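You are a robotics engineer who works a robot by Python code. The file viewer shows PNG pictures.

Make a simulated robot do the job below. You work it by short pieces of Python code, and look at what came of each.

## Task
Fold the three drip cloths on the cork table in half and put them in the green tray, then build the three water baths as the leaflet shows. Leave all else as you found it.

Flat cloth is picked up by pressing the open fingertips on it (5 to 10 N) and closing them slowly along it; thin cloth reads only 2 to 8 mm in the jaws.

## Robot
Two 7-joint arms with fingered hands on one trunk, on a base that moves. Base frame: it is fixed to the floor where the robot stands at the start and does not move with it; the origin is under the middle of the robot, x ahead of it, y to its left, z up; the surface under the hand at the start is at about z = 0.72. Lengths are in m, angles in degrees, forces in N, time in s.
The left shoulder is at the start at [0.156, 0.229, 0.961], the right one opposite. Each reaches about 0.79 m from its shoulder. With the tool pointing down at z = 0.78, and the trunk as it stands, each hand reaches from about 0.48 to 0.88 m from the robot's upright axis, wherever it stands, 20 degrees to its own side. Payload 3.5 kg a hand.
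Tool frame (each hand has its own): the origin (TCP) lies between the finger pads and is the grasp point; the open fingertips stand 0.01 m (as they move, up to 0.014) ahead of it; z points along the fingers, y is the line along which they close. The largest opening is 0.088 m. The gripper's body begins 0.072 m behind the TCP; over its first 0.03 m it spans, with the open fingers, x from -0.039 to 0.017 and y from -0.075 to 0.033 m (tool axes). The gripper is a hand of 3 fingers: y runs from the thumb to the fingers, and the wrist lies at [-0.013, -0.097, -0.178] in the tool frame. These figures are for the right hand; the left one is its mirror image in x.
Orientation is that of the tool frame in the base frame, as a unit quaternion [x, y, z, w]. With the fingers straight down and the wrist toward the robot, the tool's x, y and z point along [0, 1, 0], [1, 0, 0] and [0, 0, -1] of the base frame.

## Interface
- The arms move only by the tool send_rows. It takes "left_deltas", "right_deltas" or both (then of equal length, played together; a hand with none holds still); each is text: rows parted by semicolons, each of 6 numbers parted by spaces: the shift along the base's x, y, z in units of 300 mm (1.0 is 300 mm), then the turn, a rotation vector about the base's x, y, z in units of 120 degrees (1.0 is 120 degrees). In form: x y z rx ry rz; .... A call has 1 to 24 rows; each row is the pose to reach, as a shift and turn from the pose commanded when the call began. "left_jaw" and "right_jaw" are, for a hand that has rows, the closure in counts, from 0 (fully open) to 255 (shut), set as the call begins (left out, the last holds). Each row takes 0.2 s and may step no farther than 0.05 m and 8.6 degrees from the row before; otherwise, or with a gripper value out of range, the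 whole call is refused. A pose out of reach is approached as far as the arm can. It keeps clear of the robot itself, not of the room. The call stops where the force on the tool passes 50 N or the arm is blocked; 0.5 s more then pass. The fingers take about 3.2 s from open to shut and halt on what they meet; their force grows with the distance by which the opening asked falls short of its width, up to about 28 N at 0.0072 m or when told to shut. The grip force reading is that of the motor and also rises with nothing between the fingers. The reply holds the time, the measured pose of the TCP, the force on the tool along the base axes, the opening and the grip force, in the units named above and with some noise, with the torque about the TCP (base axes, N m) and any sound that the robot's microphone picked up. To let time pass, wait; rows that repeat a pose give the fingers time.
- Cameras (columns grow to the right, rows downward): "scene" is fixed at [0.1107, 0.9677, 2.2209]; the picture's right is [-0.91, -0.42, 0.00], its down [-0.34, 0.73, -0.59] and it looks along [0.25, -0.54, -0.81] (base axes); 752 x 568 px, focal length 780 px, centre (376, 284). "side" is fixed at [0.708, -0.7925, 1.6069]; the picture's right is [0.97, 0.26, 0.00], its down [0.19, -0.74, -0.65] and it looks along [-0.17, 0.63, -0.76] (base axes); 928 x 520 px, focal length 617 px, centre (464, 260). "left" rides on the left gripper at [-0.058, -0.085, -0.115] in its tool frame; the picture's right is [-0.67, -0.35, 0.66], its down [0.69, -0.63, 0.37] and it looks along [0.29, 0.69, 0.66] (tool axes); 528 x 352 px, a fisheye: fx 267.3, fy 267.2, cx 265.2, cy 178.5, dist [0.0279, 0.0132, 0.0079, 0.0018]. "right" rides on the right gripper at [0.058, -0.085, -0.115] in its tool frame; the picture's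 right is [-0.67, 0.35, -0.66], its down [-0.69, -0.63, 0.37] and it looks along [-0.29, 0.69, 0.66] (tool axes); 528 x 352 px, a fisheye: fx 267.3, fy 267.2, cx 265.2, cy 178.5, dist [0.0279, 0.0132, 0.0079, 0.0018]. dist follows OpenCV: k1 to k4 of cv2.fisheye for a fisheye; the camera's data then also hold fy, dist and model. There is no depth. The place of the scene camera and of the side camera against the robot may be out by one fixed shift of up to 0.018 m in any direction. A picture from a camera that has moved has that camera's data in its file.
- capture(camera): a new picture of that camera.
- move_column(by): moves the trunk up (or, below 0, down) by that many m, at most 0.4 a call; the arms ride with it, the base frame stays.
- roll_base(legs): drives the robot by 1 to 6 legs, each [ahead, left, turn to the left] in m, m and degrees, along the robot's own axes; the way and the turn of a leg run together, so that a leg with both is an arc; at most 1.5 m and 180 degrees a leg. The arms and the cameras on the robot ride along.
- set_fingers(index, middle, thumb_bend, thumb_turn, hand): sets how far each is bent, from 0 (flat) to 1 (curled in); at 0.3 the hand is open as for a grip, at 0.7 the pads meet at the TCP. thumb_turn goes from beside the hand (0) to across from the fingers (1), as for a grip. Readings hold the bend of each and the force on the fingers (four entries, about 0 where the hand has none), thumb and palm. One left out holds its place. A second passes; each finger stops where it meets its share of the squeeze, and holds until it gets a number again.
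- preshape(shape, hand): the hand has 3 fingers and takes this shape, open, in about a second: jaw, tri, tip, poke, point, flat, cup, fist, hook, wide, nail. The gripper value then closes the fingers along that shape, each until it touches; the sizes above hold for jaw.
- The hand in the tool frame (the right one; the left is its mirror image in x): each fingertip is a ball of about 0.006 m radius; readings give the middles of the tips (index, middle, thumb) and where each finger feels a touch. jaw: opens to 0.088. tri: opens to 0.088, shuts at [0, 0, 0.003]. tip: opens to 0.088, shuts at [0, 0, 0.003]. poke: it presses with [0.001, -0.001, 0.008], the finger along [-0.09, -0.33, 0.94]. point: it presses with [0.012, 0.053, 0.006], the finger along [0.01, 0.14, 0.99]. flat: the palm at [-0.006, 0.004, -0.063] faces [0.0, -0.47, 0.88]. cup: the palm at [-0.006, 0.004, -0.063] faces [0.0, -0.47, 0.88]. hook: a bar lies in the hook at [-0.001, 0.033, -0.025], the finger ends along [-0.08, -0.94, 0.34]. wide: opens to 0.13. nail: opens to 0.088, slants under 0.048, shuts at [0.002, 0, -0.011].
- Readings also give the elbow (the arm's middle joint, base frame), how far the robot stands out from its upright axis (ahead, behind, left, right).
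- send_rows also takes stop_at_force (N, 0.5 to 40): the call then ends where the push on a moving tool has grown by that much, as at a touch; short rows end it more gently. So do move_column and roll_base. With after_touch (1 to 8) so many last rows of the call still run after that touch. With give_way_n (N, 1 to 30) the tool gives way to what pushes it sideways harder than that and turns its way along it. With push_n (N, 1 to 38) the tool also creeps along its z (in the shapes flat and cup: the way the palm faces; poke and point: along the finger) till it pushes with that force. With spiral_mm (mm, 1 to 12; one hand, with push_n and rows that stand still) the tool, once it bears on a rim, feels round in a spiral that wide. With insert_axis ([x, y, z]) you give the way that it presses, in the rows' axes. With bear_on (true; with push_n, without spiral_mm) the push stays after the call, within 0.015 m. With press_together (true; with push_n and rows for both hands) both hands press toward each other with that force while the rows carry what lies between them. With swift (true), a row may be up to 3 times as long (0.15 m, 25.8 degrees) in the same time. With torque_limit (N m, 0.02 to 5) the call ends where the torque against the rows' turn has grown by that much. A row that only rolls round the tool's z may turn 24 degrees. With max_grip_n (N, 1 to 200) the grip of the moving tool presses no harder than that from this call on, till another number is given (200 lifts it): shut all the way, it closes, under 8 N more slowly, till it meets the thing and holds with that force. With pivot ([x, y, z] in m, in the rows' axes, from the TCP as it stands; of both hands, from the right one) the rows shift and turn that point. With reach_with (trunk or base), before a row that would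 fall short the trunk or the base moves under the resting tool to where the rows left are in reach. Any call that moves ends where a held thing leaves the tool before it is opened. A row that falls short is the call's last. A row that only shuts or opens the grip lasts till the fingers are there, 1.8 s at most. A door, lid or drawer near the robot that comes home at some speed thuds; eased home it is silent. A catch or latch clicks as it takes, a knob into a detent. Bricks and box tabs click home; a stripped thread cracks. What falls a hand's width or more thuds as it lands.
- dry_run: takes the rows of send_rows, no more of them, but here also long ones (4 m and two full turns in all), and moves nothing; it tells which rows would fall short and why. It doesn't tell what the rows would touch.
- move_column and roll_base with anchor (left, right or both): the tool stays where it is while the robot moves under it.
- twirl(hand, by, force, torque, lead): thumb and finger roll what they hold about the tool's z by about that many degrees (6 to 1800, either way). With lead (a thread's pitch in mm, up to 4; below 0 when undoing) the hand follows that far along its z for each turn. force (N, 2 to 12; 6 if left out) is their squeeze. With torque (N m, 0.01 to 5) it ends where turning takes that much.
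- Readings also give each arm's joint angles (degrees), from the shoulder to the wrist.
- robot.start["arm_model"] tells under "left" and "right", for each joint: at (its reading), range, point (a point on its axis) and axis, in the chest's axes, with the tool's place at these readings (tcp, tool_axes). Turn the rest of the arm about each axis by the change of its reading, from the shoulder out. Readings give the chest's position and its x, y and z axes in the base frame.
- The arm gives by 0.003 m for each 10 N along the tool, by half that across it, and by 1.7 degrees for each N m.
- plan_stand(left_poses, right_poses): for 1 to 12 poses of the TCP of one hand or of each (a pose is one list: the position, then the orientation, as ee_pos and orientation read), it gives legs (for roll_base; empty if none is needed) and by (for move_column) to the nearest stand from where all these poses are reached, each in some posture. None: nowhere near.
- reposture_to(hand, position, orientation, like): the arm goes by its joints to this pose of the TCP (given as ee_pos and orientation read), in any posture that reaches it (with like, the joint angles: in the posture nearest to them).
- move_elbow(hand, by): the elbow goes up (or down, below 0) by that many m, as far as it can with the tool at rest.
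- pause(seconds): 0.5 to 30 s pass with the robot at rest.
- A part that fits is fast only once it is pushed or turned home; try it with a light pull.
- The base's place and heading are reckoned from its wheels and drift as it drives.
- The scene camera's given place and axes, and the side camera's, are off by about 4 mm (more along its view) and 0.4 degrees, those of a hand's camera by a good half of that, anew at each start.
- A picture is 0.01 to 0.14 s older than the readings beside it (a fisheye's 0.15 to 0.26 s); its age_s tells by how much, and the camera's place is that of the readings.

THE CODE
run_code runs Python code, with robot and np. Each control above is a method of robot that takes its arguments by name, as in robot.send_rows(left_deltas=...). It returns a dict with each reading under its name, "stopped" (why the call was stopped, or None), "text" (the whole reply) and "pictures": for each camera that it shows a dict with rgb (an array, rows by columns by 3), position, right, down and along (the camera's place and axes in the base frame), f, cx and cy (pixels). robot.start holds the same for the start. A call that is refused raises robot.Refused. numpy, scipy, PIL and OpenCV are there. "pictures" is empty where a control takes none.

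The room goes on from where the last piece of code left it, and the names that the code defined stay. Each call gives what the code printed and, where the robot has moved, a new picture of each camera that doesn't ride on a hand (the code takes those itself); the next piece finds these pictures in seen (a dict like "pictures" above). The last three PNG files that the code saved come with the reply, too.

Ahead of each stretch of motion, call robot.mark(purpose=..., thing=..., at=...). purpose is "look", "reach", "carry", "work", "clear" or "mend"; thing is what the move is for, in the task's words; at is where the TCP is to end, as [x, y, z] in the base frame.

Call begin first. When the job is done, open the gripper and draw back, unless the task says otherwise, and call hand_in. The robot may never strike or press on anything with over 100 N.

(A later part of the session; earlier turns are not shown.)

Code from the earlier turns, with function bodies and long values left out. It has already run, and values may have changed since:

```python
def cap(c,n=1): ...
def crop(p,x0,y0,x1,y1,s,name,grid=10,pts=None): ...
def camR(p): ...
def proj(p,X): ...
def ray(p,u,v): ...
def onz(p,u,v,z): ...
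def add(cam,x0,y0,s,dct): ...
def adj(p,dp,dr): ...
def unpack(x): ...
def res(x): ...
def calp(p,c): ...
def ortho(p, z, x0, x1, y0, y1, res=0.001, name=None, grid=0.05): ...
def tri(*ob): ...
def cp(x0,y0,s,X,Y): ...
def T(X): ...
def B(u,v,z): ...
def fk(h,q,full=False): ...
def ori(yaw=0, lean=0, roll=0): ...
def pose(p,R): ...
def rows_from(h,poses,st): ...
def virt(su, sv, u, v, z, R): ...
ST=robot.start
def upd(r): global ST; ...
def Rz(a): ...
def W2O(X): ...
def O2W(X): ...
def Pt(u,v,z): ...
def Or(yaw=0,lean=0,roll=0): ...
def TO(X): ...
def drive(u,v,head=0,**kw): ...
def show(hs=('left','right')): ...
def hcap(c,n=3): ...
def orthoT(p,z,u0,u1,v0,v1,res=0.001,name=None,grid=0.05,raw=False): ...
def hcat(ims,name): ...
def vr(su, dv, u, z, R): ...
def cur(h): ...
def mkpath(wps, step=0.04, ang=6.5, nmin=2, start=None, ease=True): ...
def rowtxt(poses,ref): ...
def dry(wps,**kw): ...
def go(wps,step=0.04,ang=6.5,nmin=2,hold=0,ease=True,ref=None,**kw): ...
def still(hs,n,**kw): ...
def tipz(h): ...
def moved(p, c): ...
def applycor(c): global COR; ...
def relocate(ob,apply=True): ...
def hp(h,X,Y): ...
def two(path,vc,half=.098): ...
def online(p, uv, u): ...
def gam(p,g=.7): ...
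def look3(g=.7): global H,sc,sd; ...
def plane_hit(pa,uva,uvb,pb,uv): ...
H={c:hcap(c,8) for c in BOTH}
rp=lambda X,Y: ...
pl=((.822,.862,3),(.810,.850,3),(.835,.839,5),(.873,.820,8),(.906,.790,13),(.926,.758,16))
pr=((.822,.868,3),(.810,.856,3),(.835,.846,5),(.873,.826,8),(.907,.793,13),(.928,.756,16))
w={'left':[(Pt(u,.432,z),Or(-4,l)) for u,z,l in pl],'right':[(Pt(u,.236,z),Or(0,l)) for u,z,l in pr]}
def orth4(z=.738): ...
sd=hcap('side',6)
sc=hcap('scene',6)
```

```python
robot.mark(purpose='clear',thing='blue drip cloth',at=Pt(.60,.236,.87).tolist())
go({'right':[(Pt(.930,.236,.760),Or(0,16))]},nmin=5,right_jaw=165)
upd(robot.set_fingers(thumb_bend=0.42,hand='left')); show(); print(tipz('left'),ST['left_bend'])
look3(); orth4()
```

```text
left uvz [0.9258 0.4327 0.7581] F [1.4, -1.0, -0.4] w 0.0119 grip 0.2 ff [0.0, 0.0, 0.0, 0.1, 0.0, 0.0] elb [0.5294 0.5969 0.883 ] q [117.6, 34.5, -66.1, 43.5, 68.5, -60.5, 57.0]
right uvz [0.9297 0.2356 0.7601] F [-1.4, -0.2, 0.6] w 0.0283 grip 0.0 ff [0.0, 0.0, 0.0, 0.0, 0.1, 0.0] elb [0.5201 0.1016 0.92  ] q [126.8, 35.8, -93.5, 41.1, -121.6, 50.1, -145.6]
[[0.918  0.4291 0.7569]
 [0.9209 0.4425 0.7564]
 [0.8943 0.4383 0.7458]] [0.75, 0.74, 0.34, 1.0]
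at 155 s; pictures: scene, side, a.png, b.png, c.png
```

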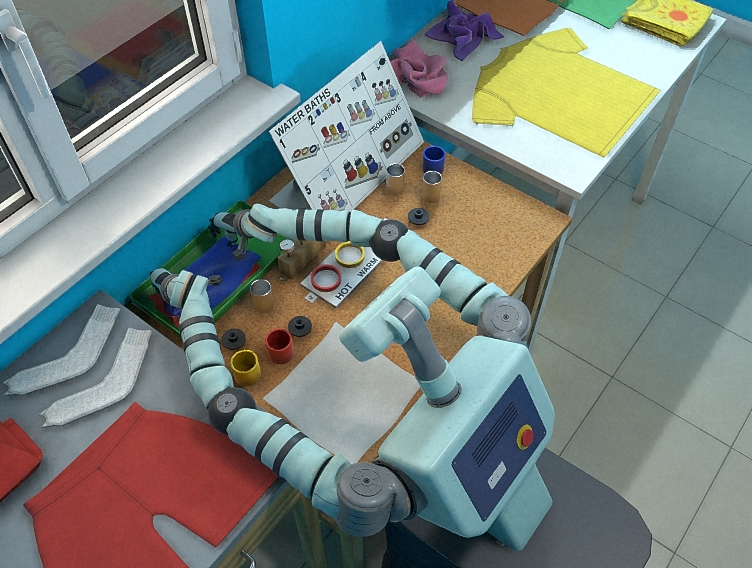

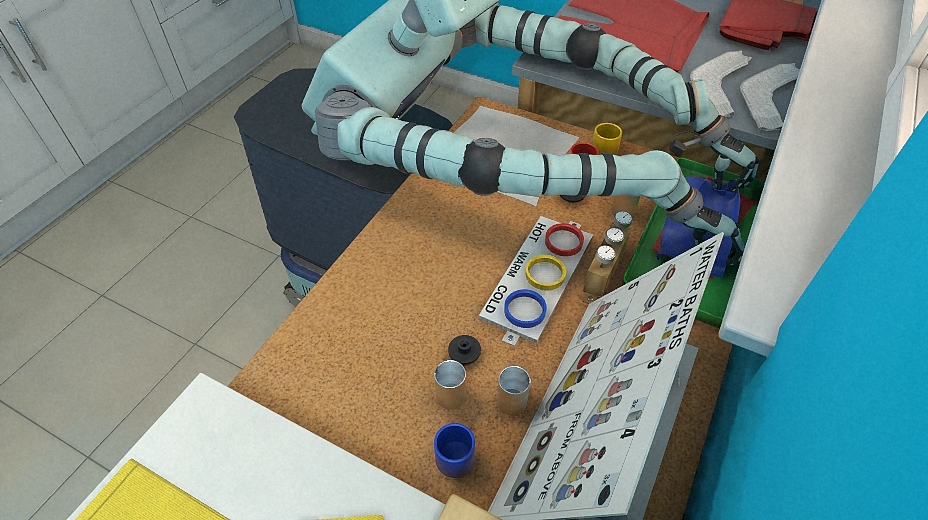

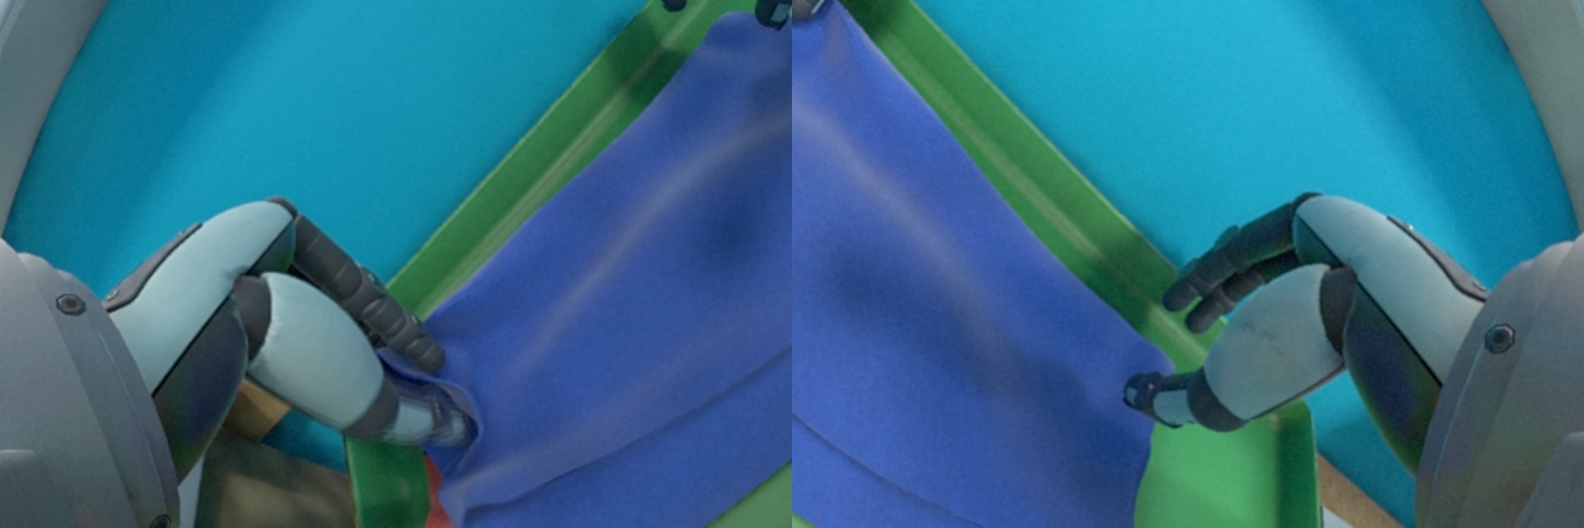

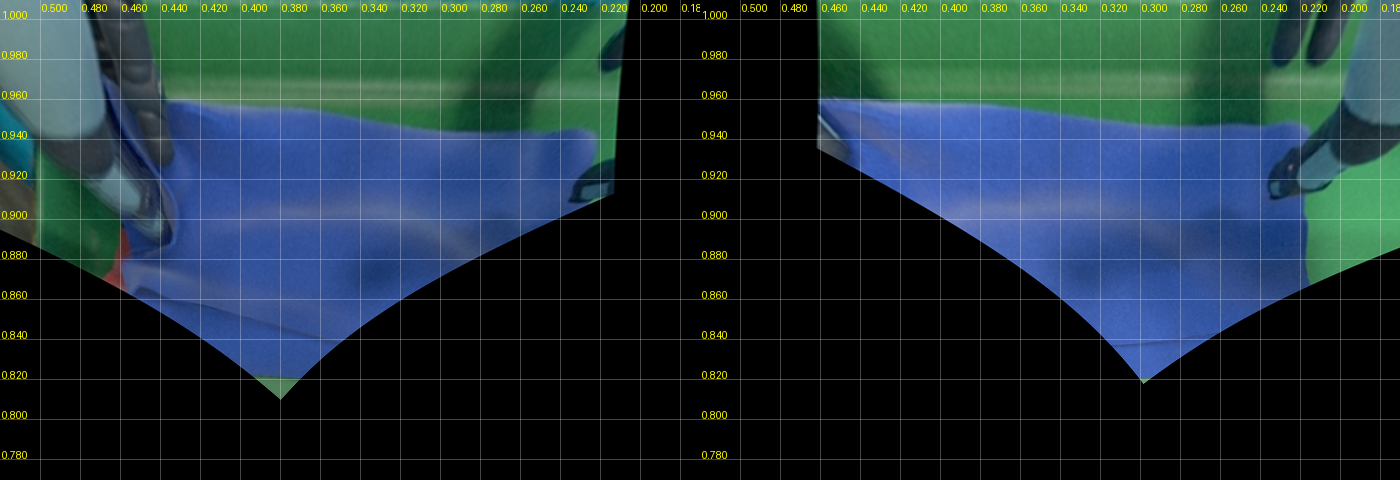

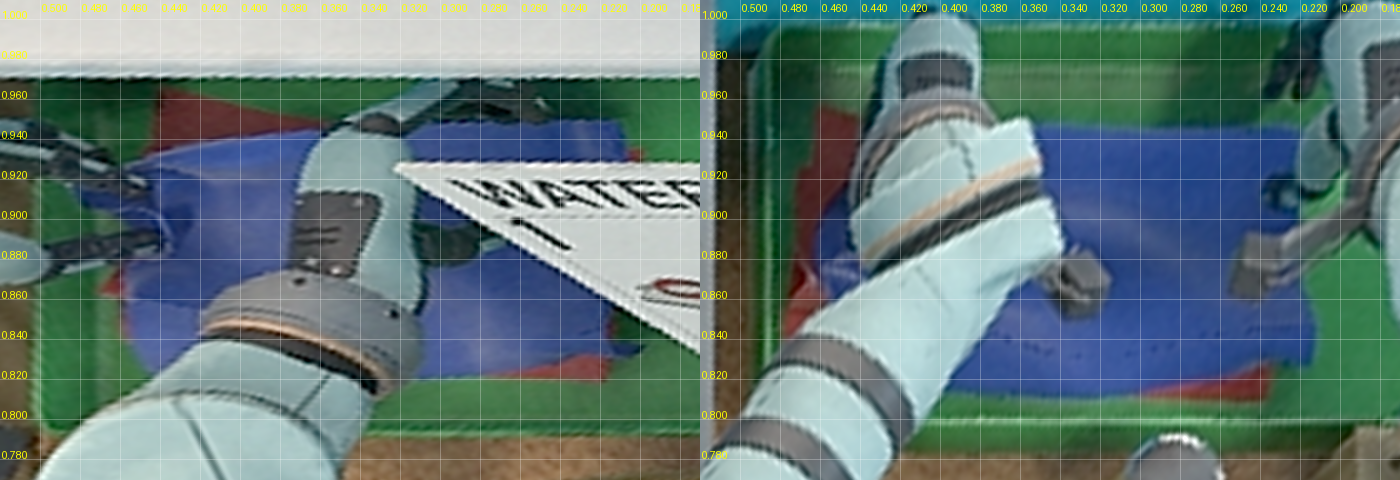

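```python
upd(robot.set_fingers(middle=0.42,hand='left')); print(tipz('left'),ST['left_bend'])
upd(robot.pause(seconds=0.5)); print(tipz('left'),ST['left_bend'])
look3(); crop(gam(H['left']),190,150,400,352,5,'c.png')
```

```text
[[0.9164 0.4299 0.7573]
 [0.9302 0.4415 0.7579]
 [0.8895 0.4411 0.7443]] [0.75, 0.72, 0.42, 1.0]
[[0.9164 0.4299 0.7573]
 [0.9349 0.4411 0.7599]
 [0.8895 0.4411 0.7443]] [0.75, 0.7, 0.42, 1.0]
at 157 s; pictures: scene, side, a.png, b.png, c.png
```

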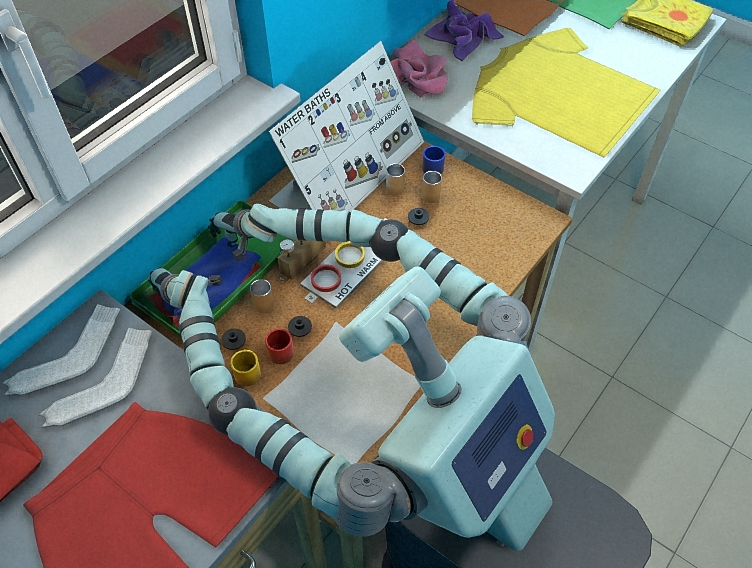

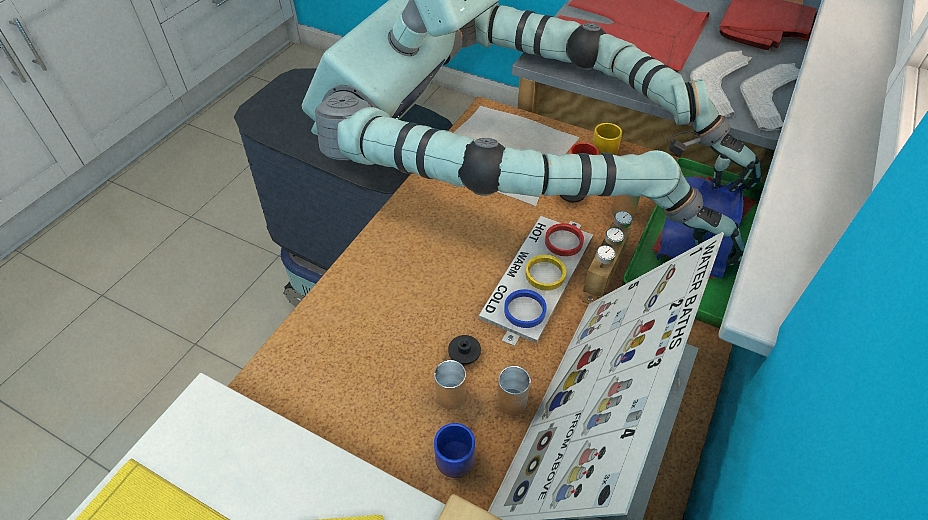

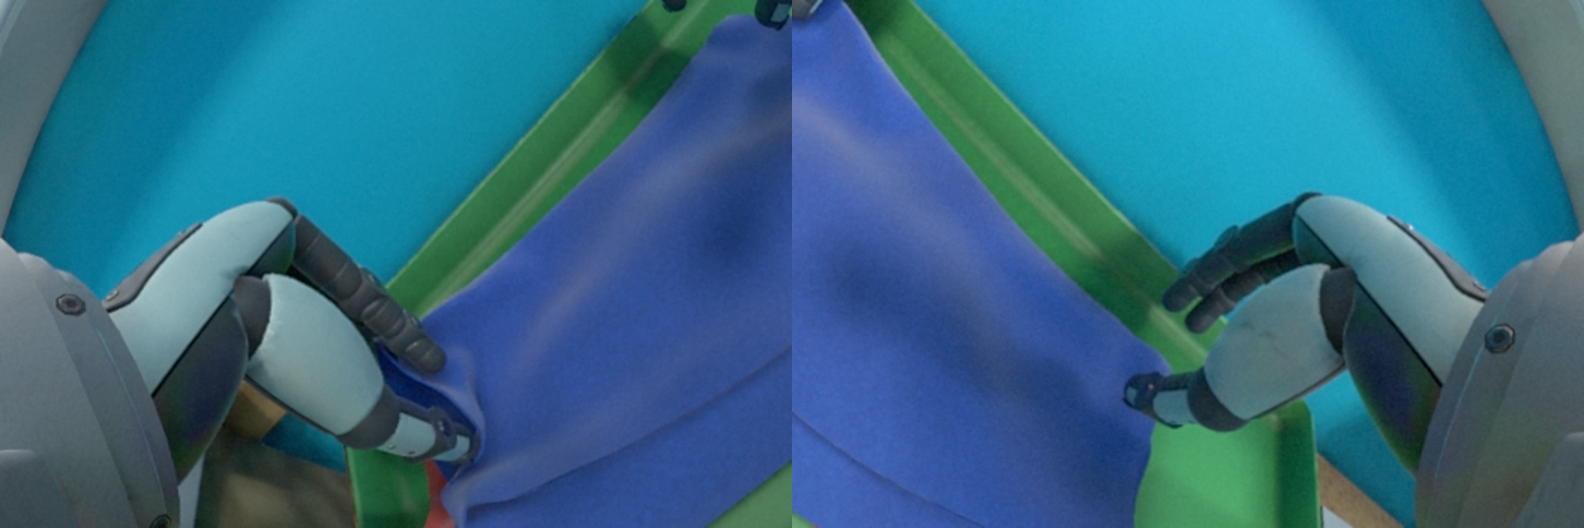

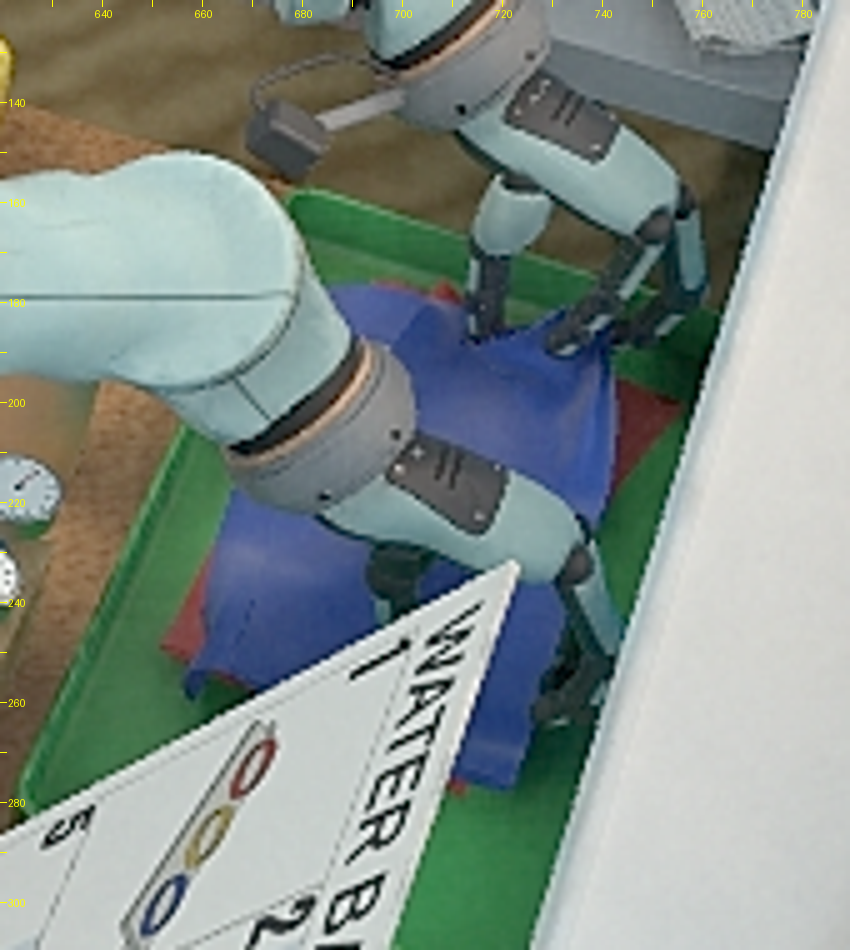

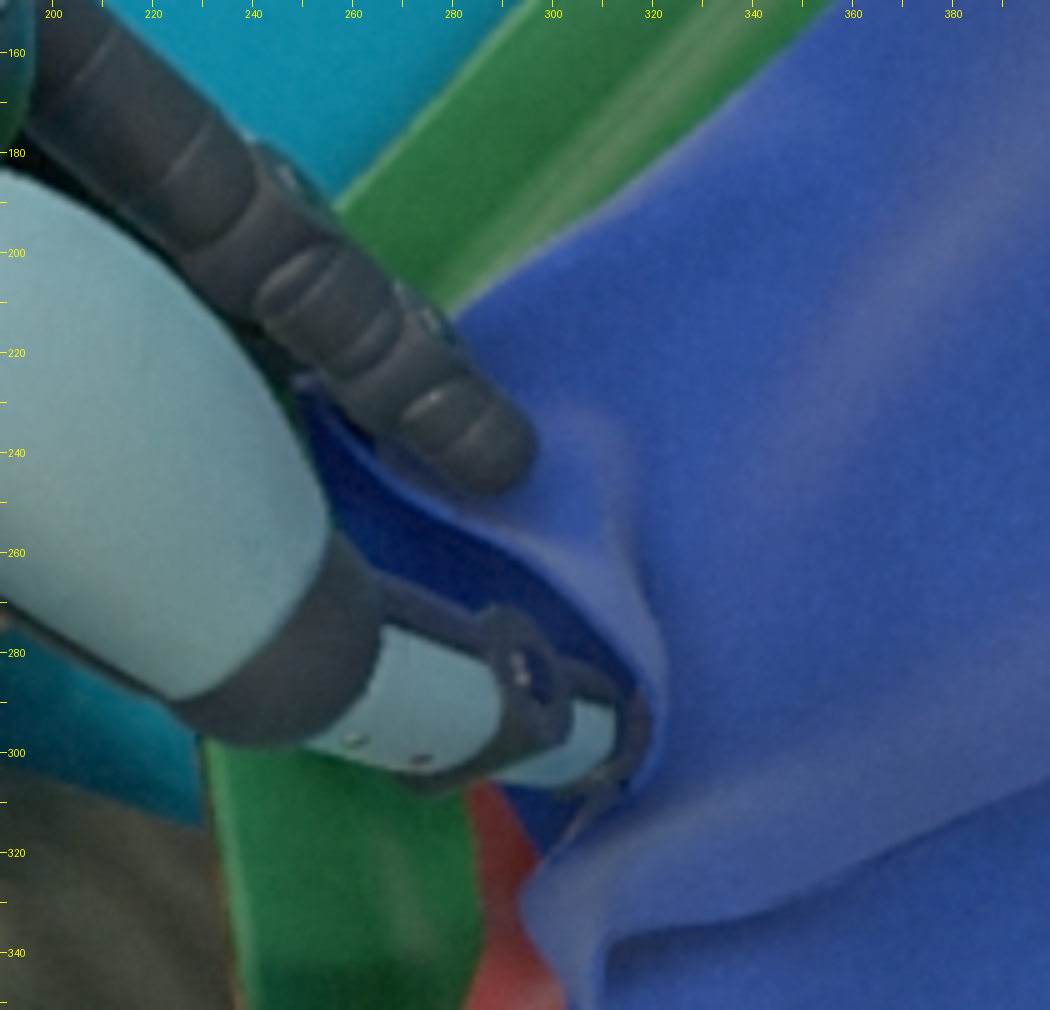

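```python
upd(robot.set_fingers(middle=0.35,hand='left')); print(tipz('left'),ST['left_bend'])
look3(); crop(gam(H['left']),190,150,400,352,5,'c.png')
```

```text
[[0.9164 0.4299 0.7573]
 [0.9574 0.44   0.7608]
 [0.8905 0.4398 0.7443]] [0.75, 0.47, 0.41, 1.0]
at 158 s; pictures: scene, side, a.png, b.png, c.png
```

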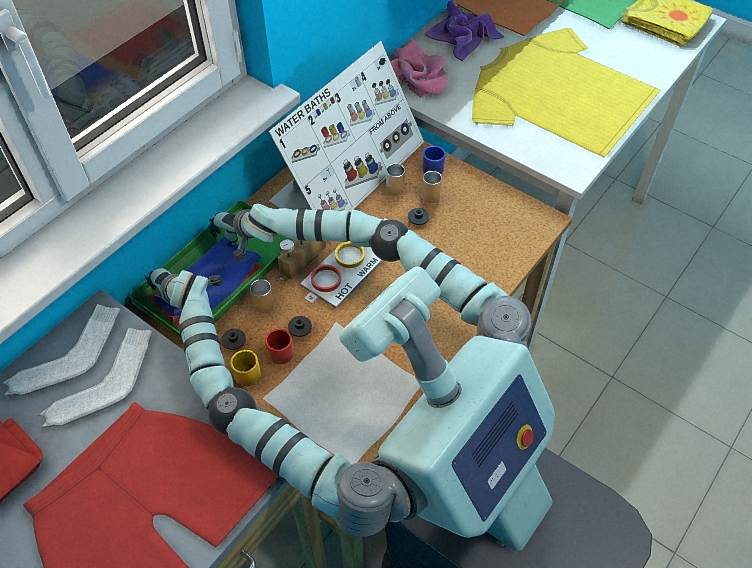

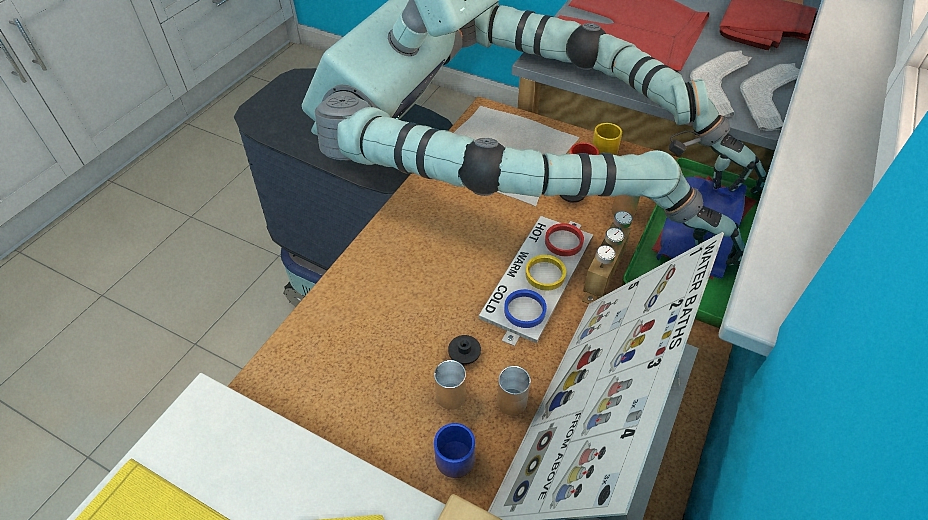

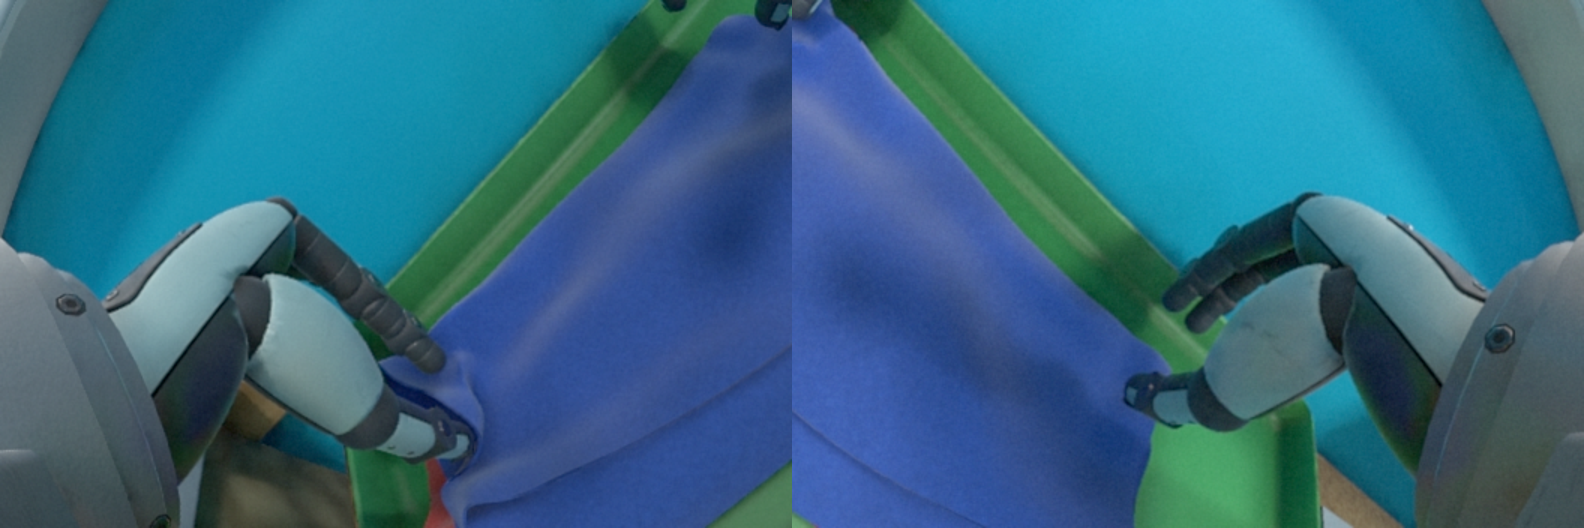

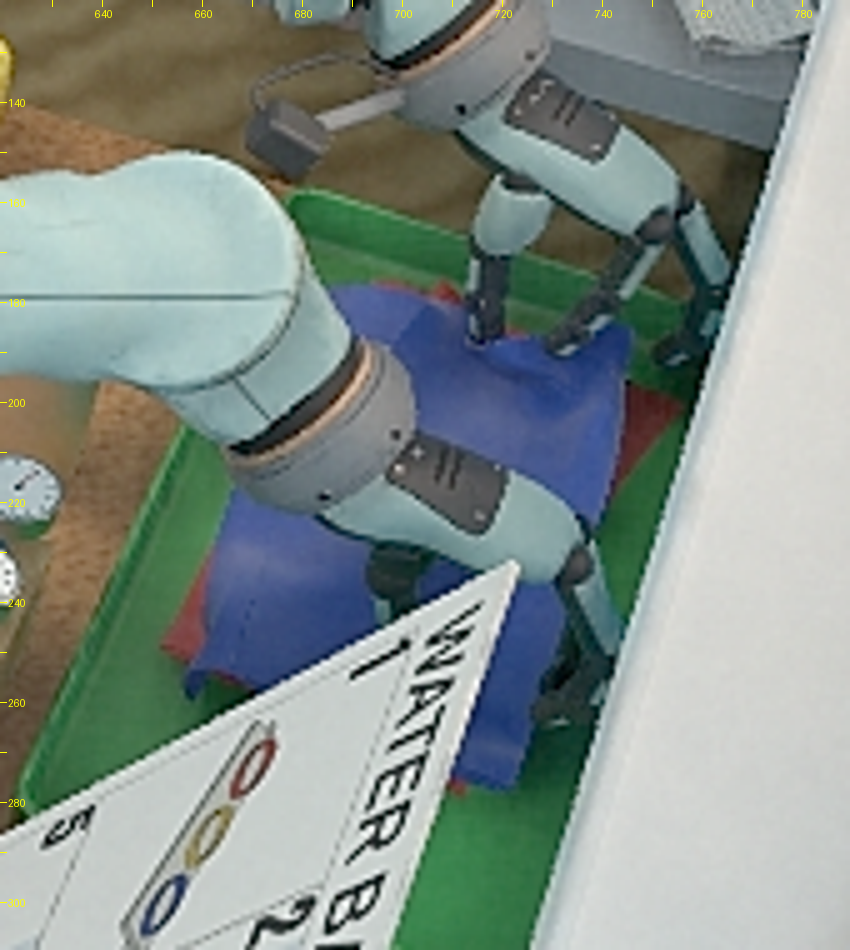

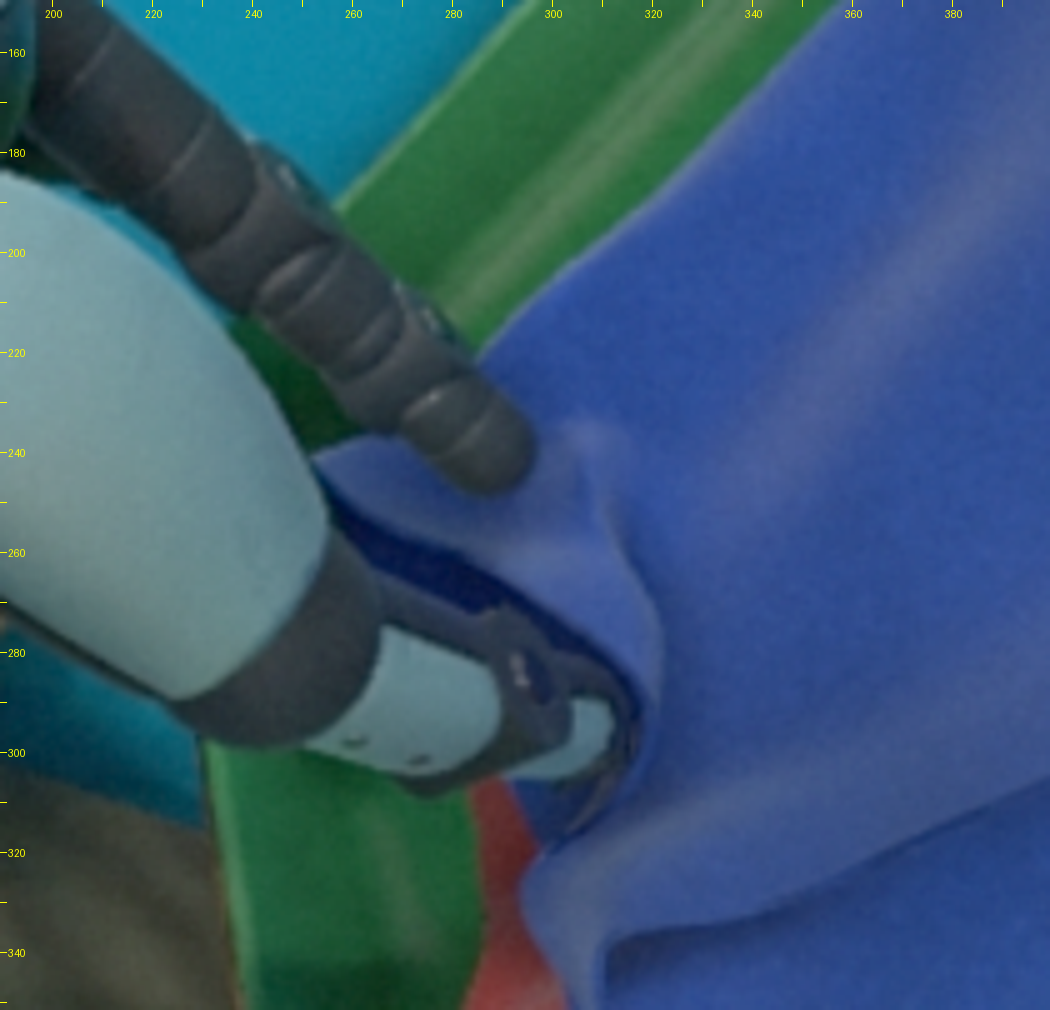

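```python
w={'left':[(Pt(.922,.440,.772),Or(-4,16)),(Pt(.895,.442,.81),Or(-3,13)),(Pt(.82,.44,.855),Or(0,8))],'right':[(Pt(.926,.236,.776),Or(0,16)),(Pt(.895,.236,.815),Or(0,13)),(Pt(.82,.238,.86),Or(0,8))]}
if dry(w):
    go(w,step=0.022); show(); look3(); orth4(.74)
```

```text
dry 5 rows: every row is in reach
left uvz [0.82   0.4396 0.8547] F [-0.8, -0.4, 0.2] w 0.0147 grip 0.1 ff [0.0, 0.1, 0.0, 0.0, 0.0, 0.0] elb [0.5109 0.6626 0.945 ] q [125.8, 49.9, -66.8, 74.6, 88.0, -92.8, 82.0]
right uvz [0.8195 0.239  0.8601] F [-0.3, -0.5, -0.4] w 0.0283 grip 0.0 ff [0.0, 0.0, 0.1, 0.0, 0.0, 0.1] elb [0.4789 0.0338 1.014 ] q [143.0, 52.7, -97.2, 73.7, -120.6, 72.6, -142.8]
at 161 s; pictures: scene, side, a.png, b.png, c.png
```

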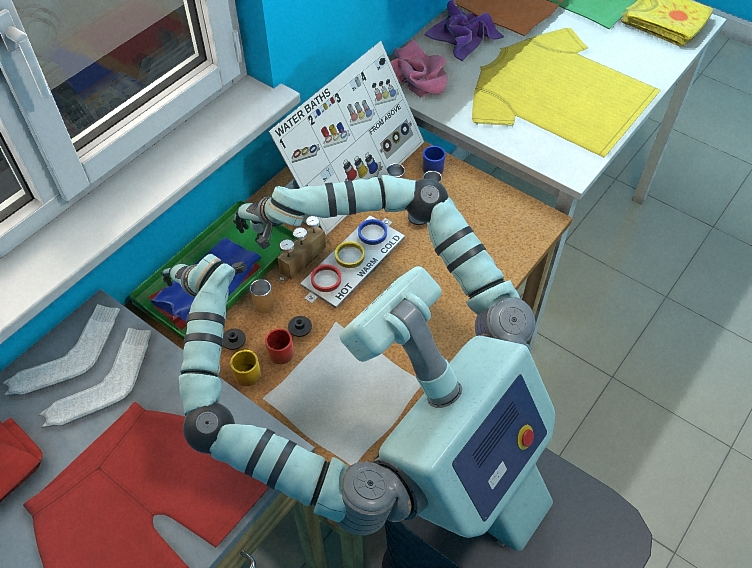

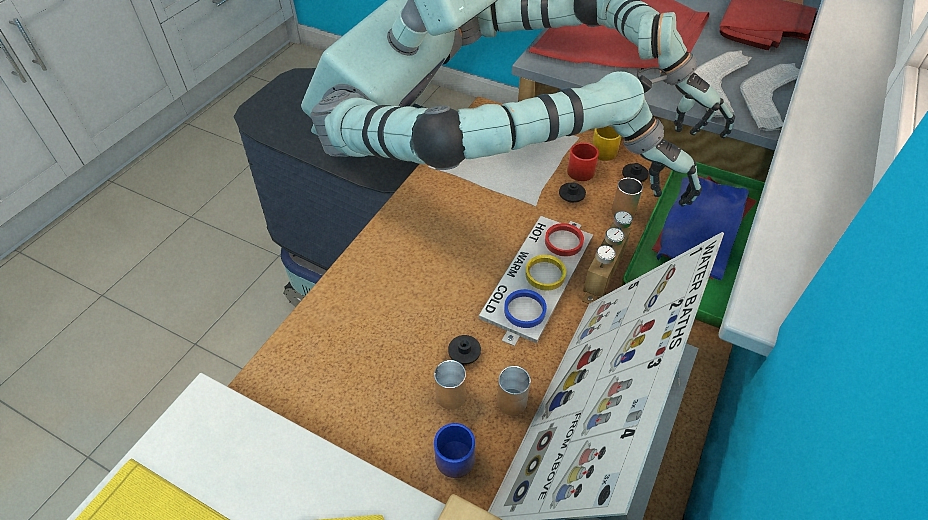

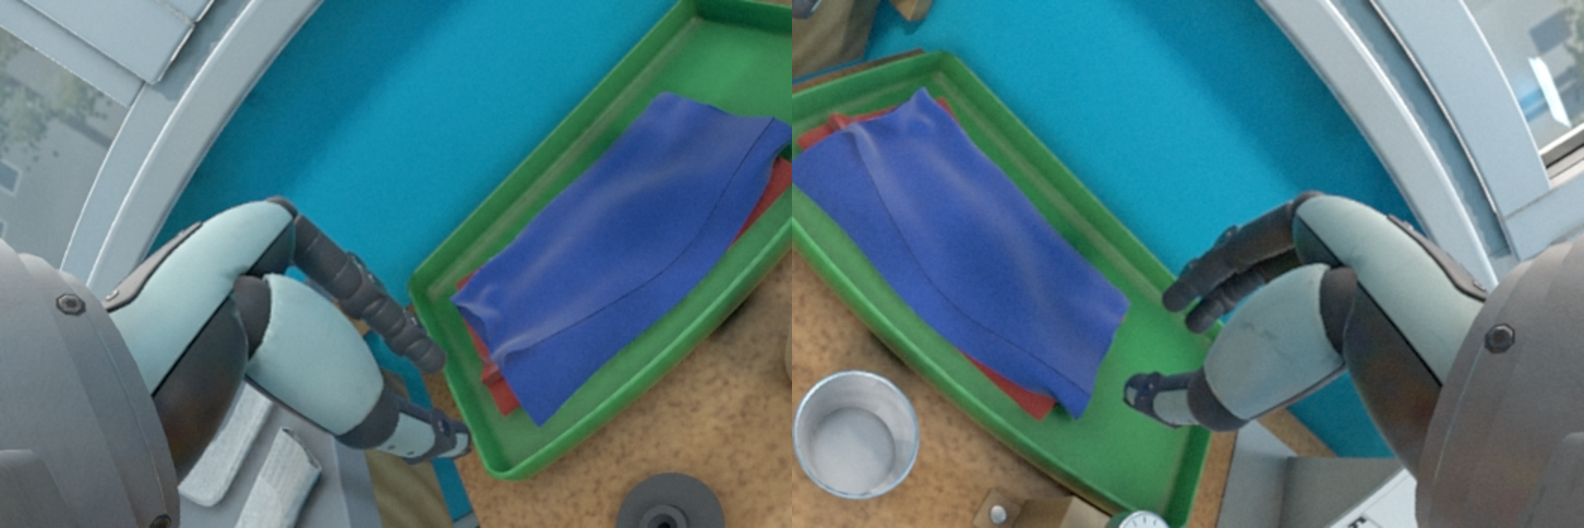

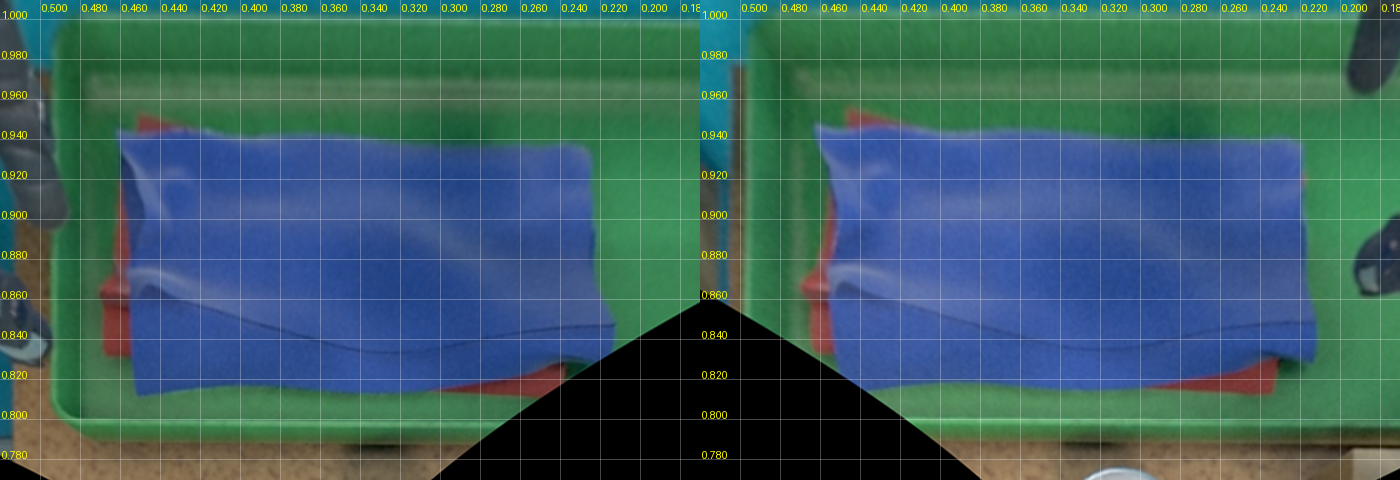

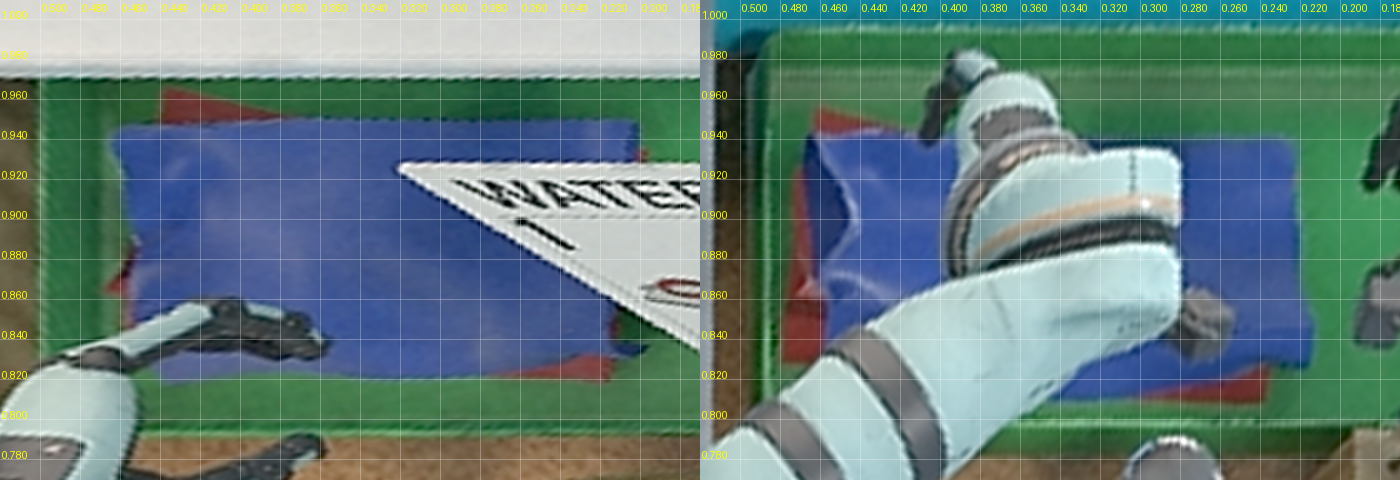

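```python
X,e=tri((H['left'],*hp('left',512,353)),(H['right'],*hp('right',857,138))); print(T(X),e)
X,e=tri((H['left'],*hp('left',541,426)),(H['right'],*hp('right',783,188))); print(T(X),e)
robot.mark(purpose='work',thing='blue drip cloth',at=Pt(.85,.43,.743).tolist())
upd(robot.preshape(shape='poke',hand='left')); print(ST['left_fingertips'])
w={'left':[(Pt(.872,.434,.80),Or(0,6)),(Pt(.884,.431,.765),Or(0,5)),(Pt(.883,.431,.746),Or(0,5))]}
if dry(w):
    go(w,step=0.018); show(['left']); print(tipz('left')); look3(); crop(gam(H['left']),190,150,400,352,5,'c.png')
```

```text
[0.8653 0.4413 0.743 ] [np.float64(1.3), np.float64(1.3)]
[0.8254 0.4611 0.7028] [np.float64(2.6), np.float64(2.6)]
[[-0.0013, 0.0062, 0.0041], [0.0076, -0.0032, -0.0356], [-0.0084, 0.0022, -0.0321]]
dry 5 rows: every row is in reach
left uvz [0.8836 0.4305 0.7457] F [-0.8, 1.0, 1.6] w 0.0 grip 0.1 ff [0.1, 0.0, 0.1, 0.1, 0.1, 0.1] elb [0.5281 0.6038 0.89  ] q [118.2, 36.2, -67.1, 49.6, 78.7, -76.4, 66.5]
[[0.8824 0.4294 0.7441]
 [0.8775 0.4386 0.7859]
 [0.8774 0.4257 0.7808]]
at 165 s; pictures: scene, side, a.png, b.png, c.png
```

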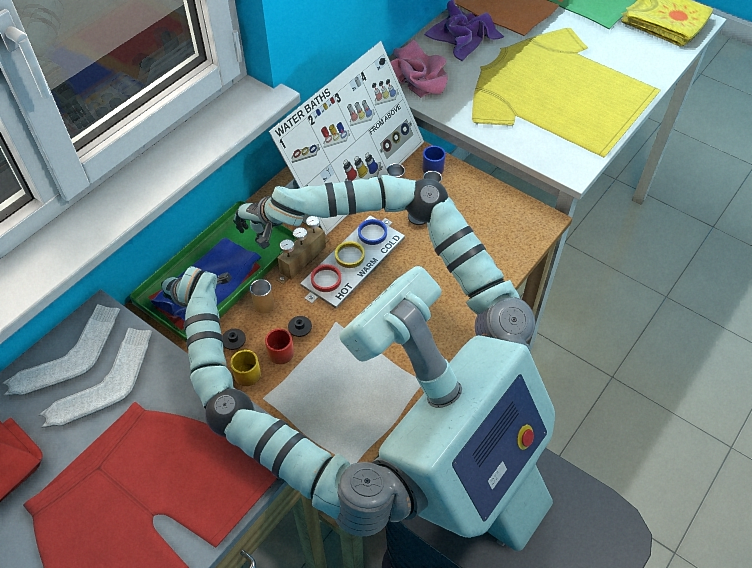

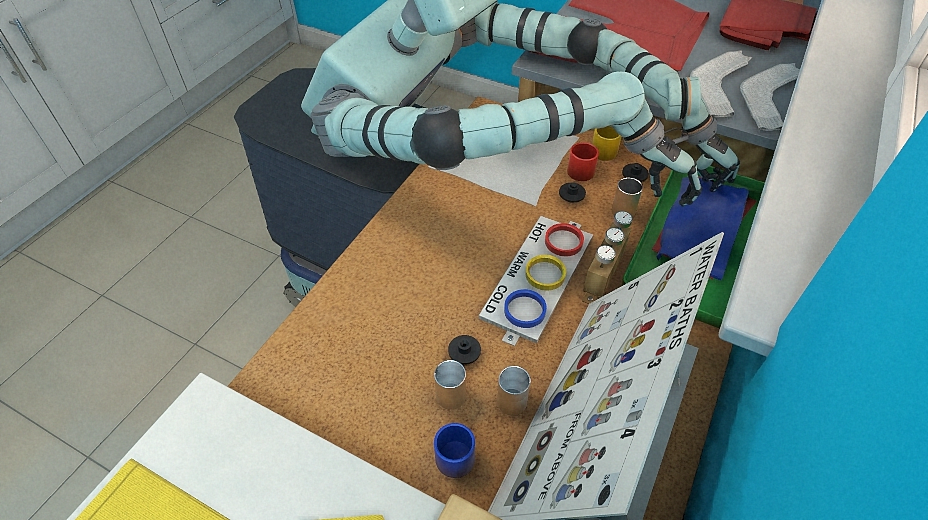

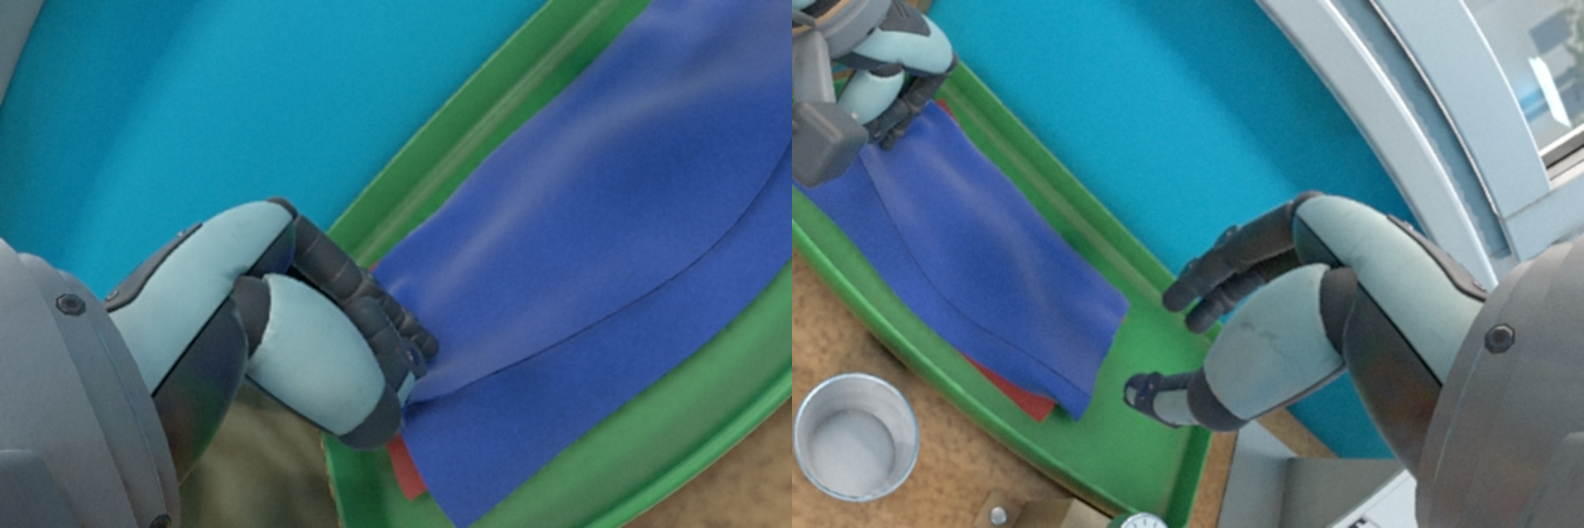

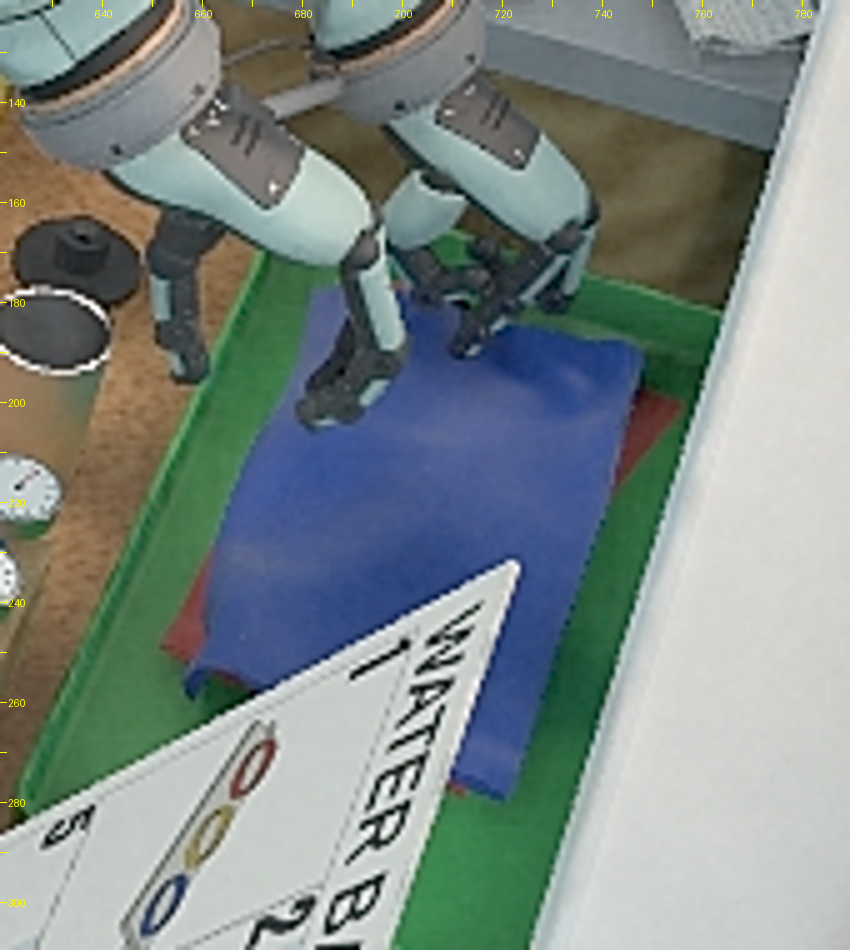

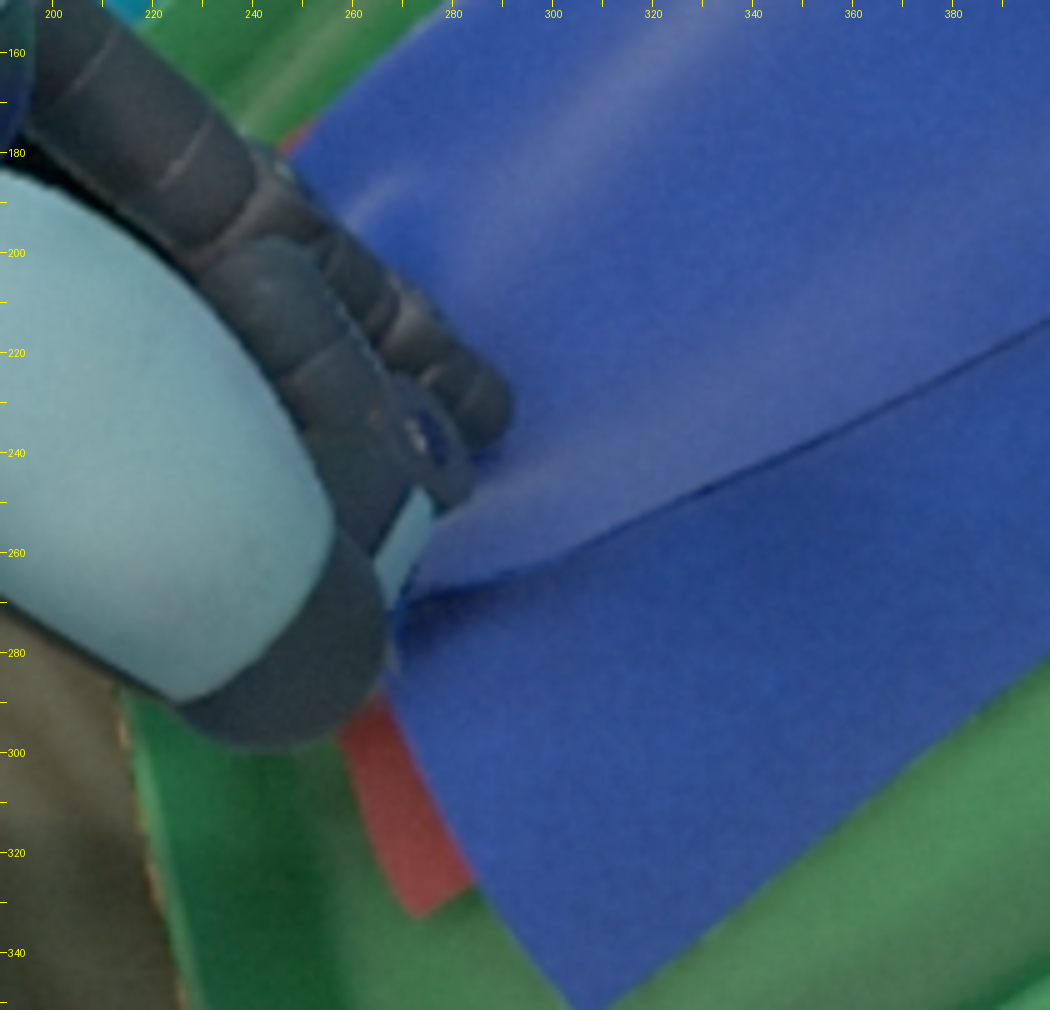

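```python
go({'left':[(Pt(.881,.431,.7415),Or(0,5)),(Pt(.865,.432,.7415),Or(0,5))]},nmin=6); show(['left']); print(tipz('left')); look3(); orth4(.735)
```

```text
left uvz [0.8648 0.4326 0.742 ] F [0.8, 0.8, -0.8] w 0.0 grip 0.1 ff [0.0, 0.0, 0.0, 0.0, 0.0, 0.1] elb [0.5256 0.6277 0.886 ] q [116.5, 40.4, -67.3, 59.5, 78.2, -79.5, 72.9]
[[0.8636 0.4315 0.7404]
 [0.8587 0.4407 0.7822]
 [0.8586 0.4277 0.7771]]
at 167 s; pictures: scene, side, a.png, b.png, c.png
```

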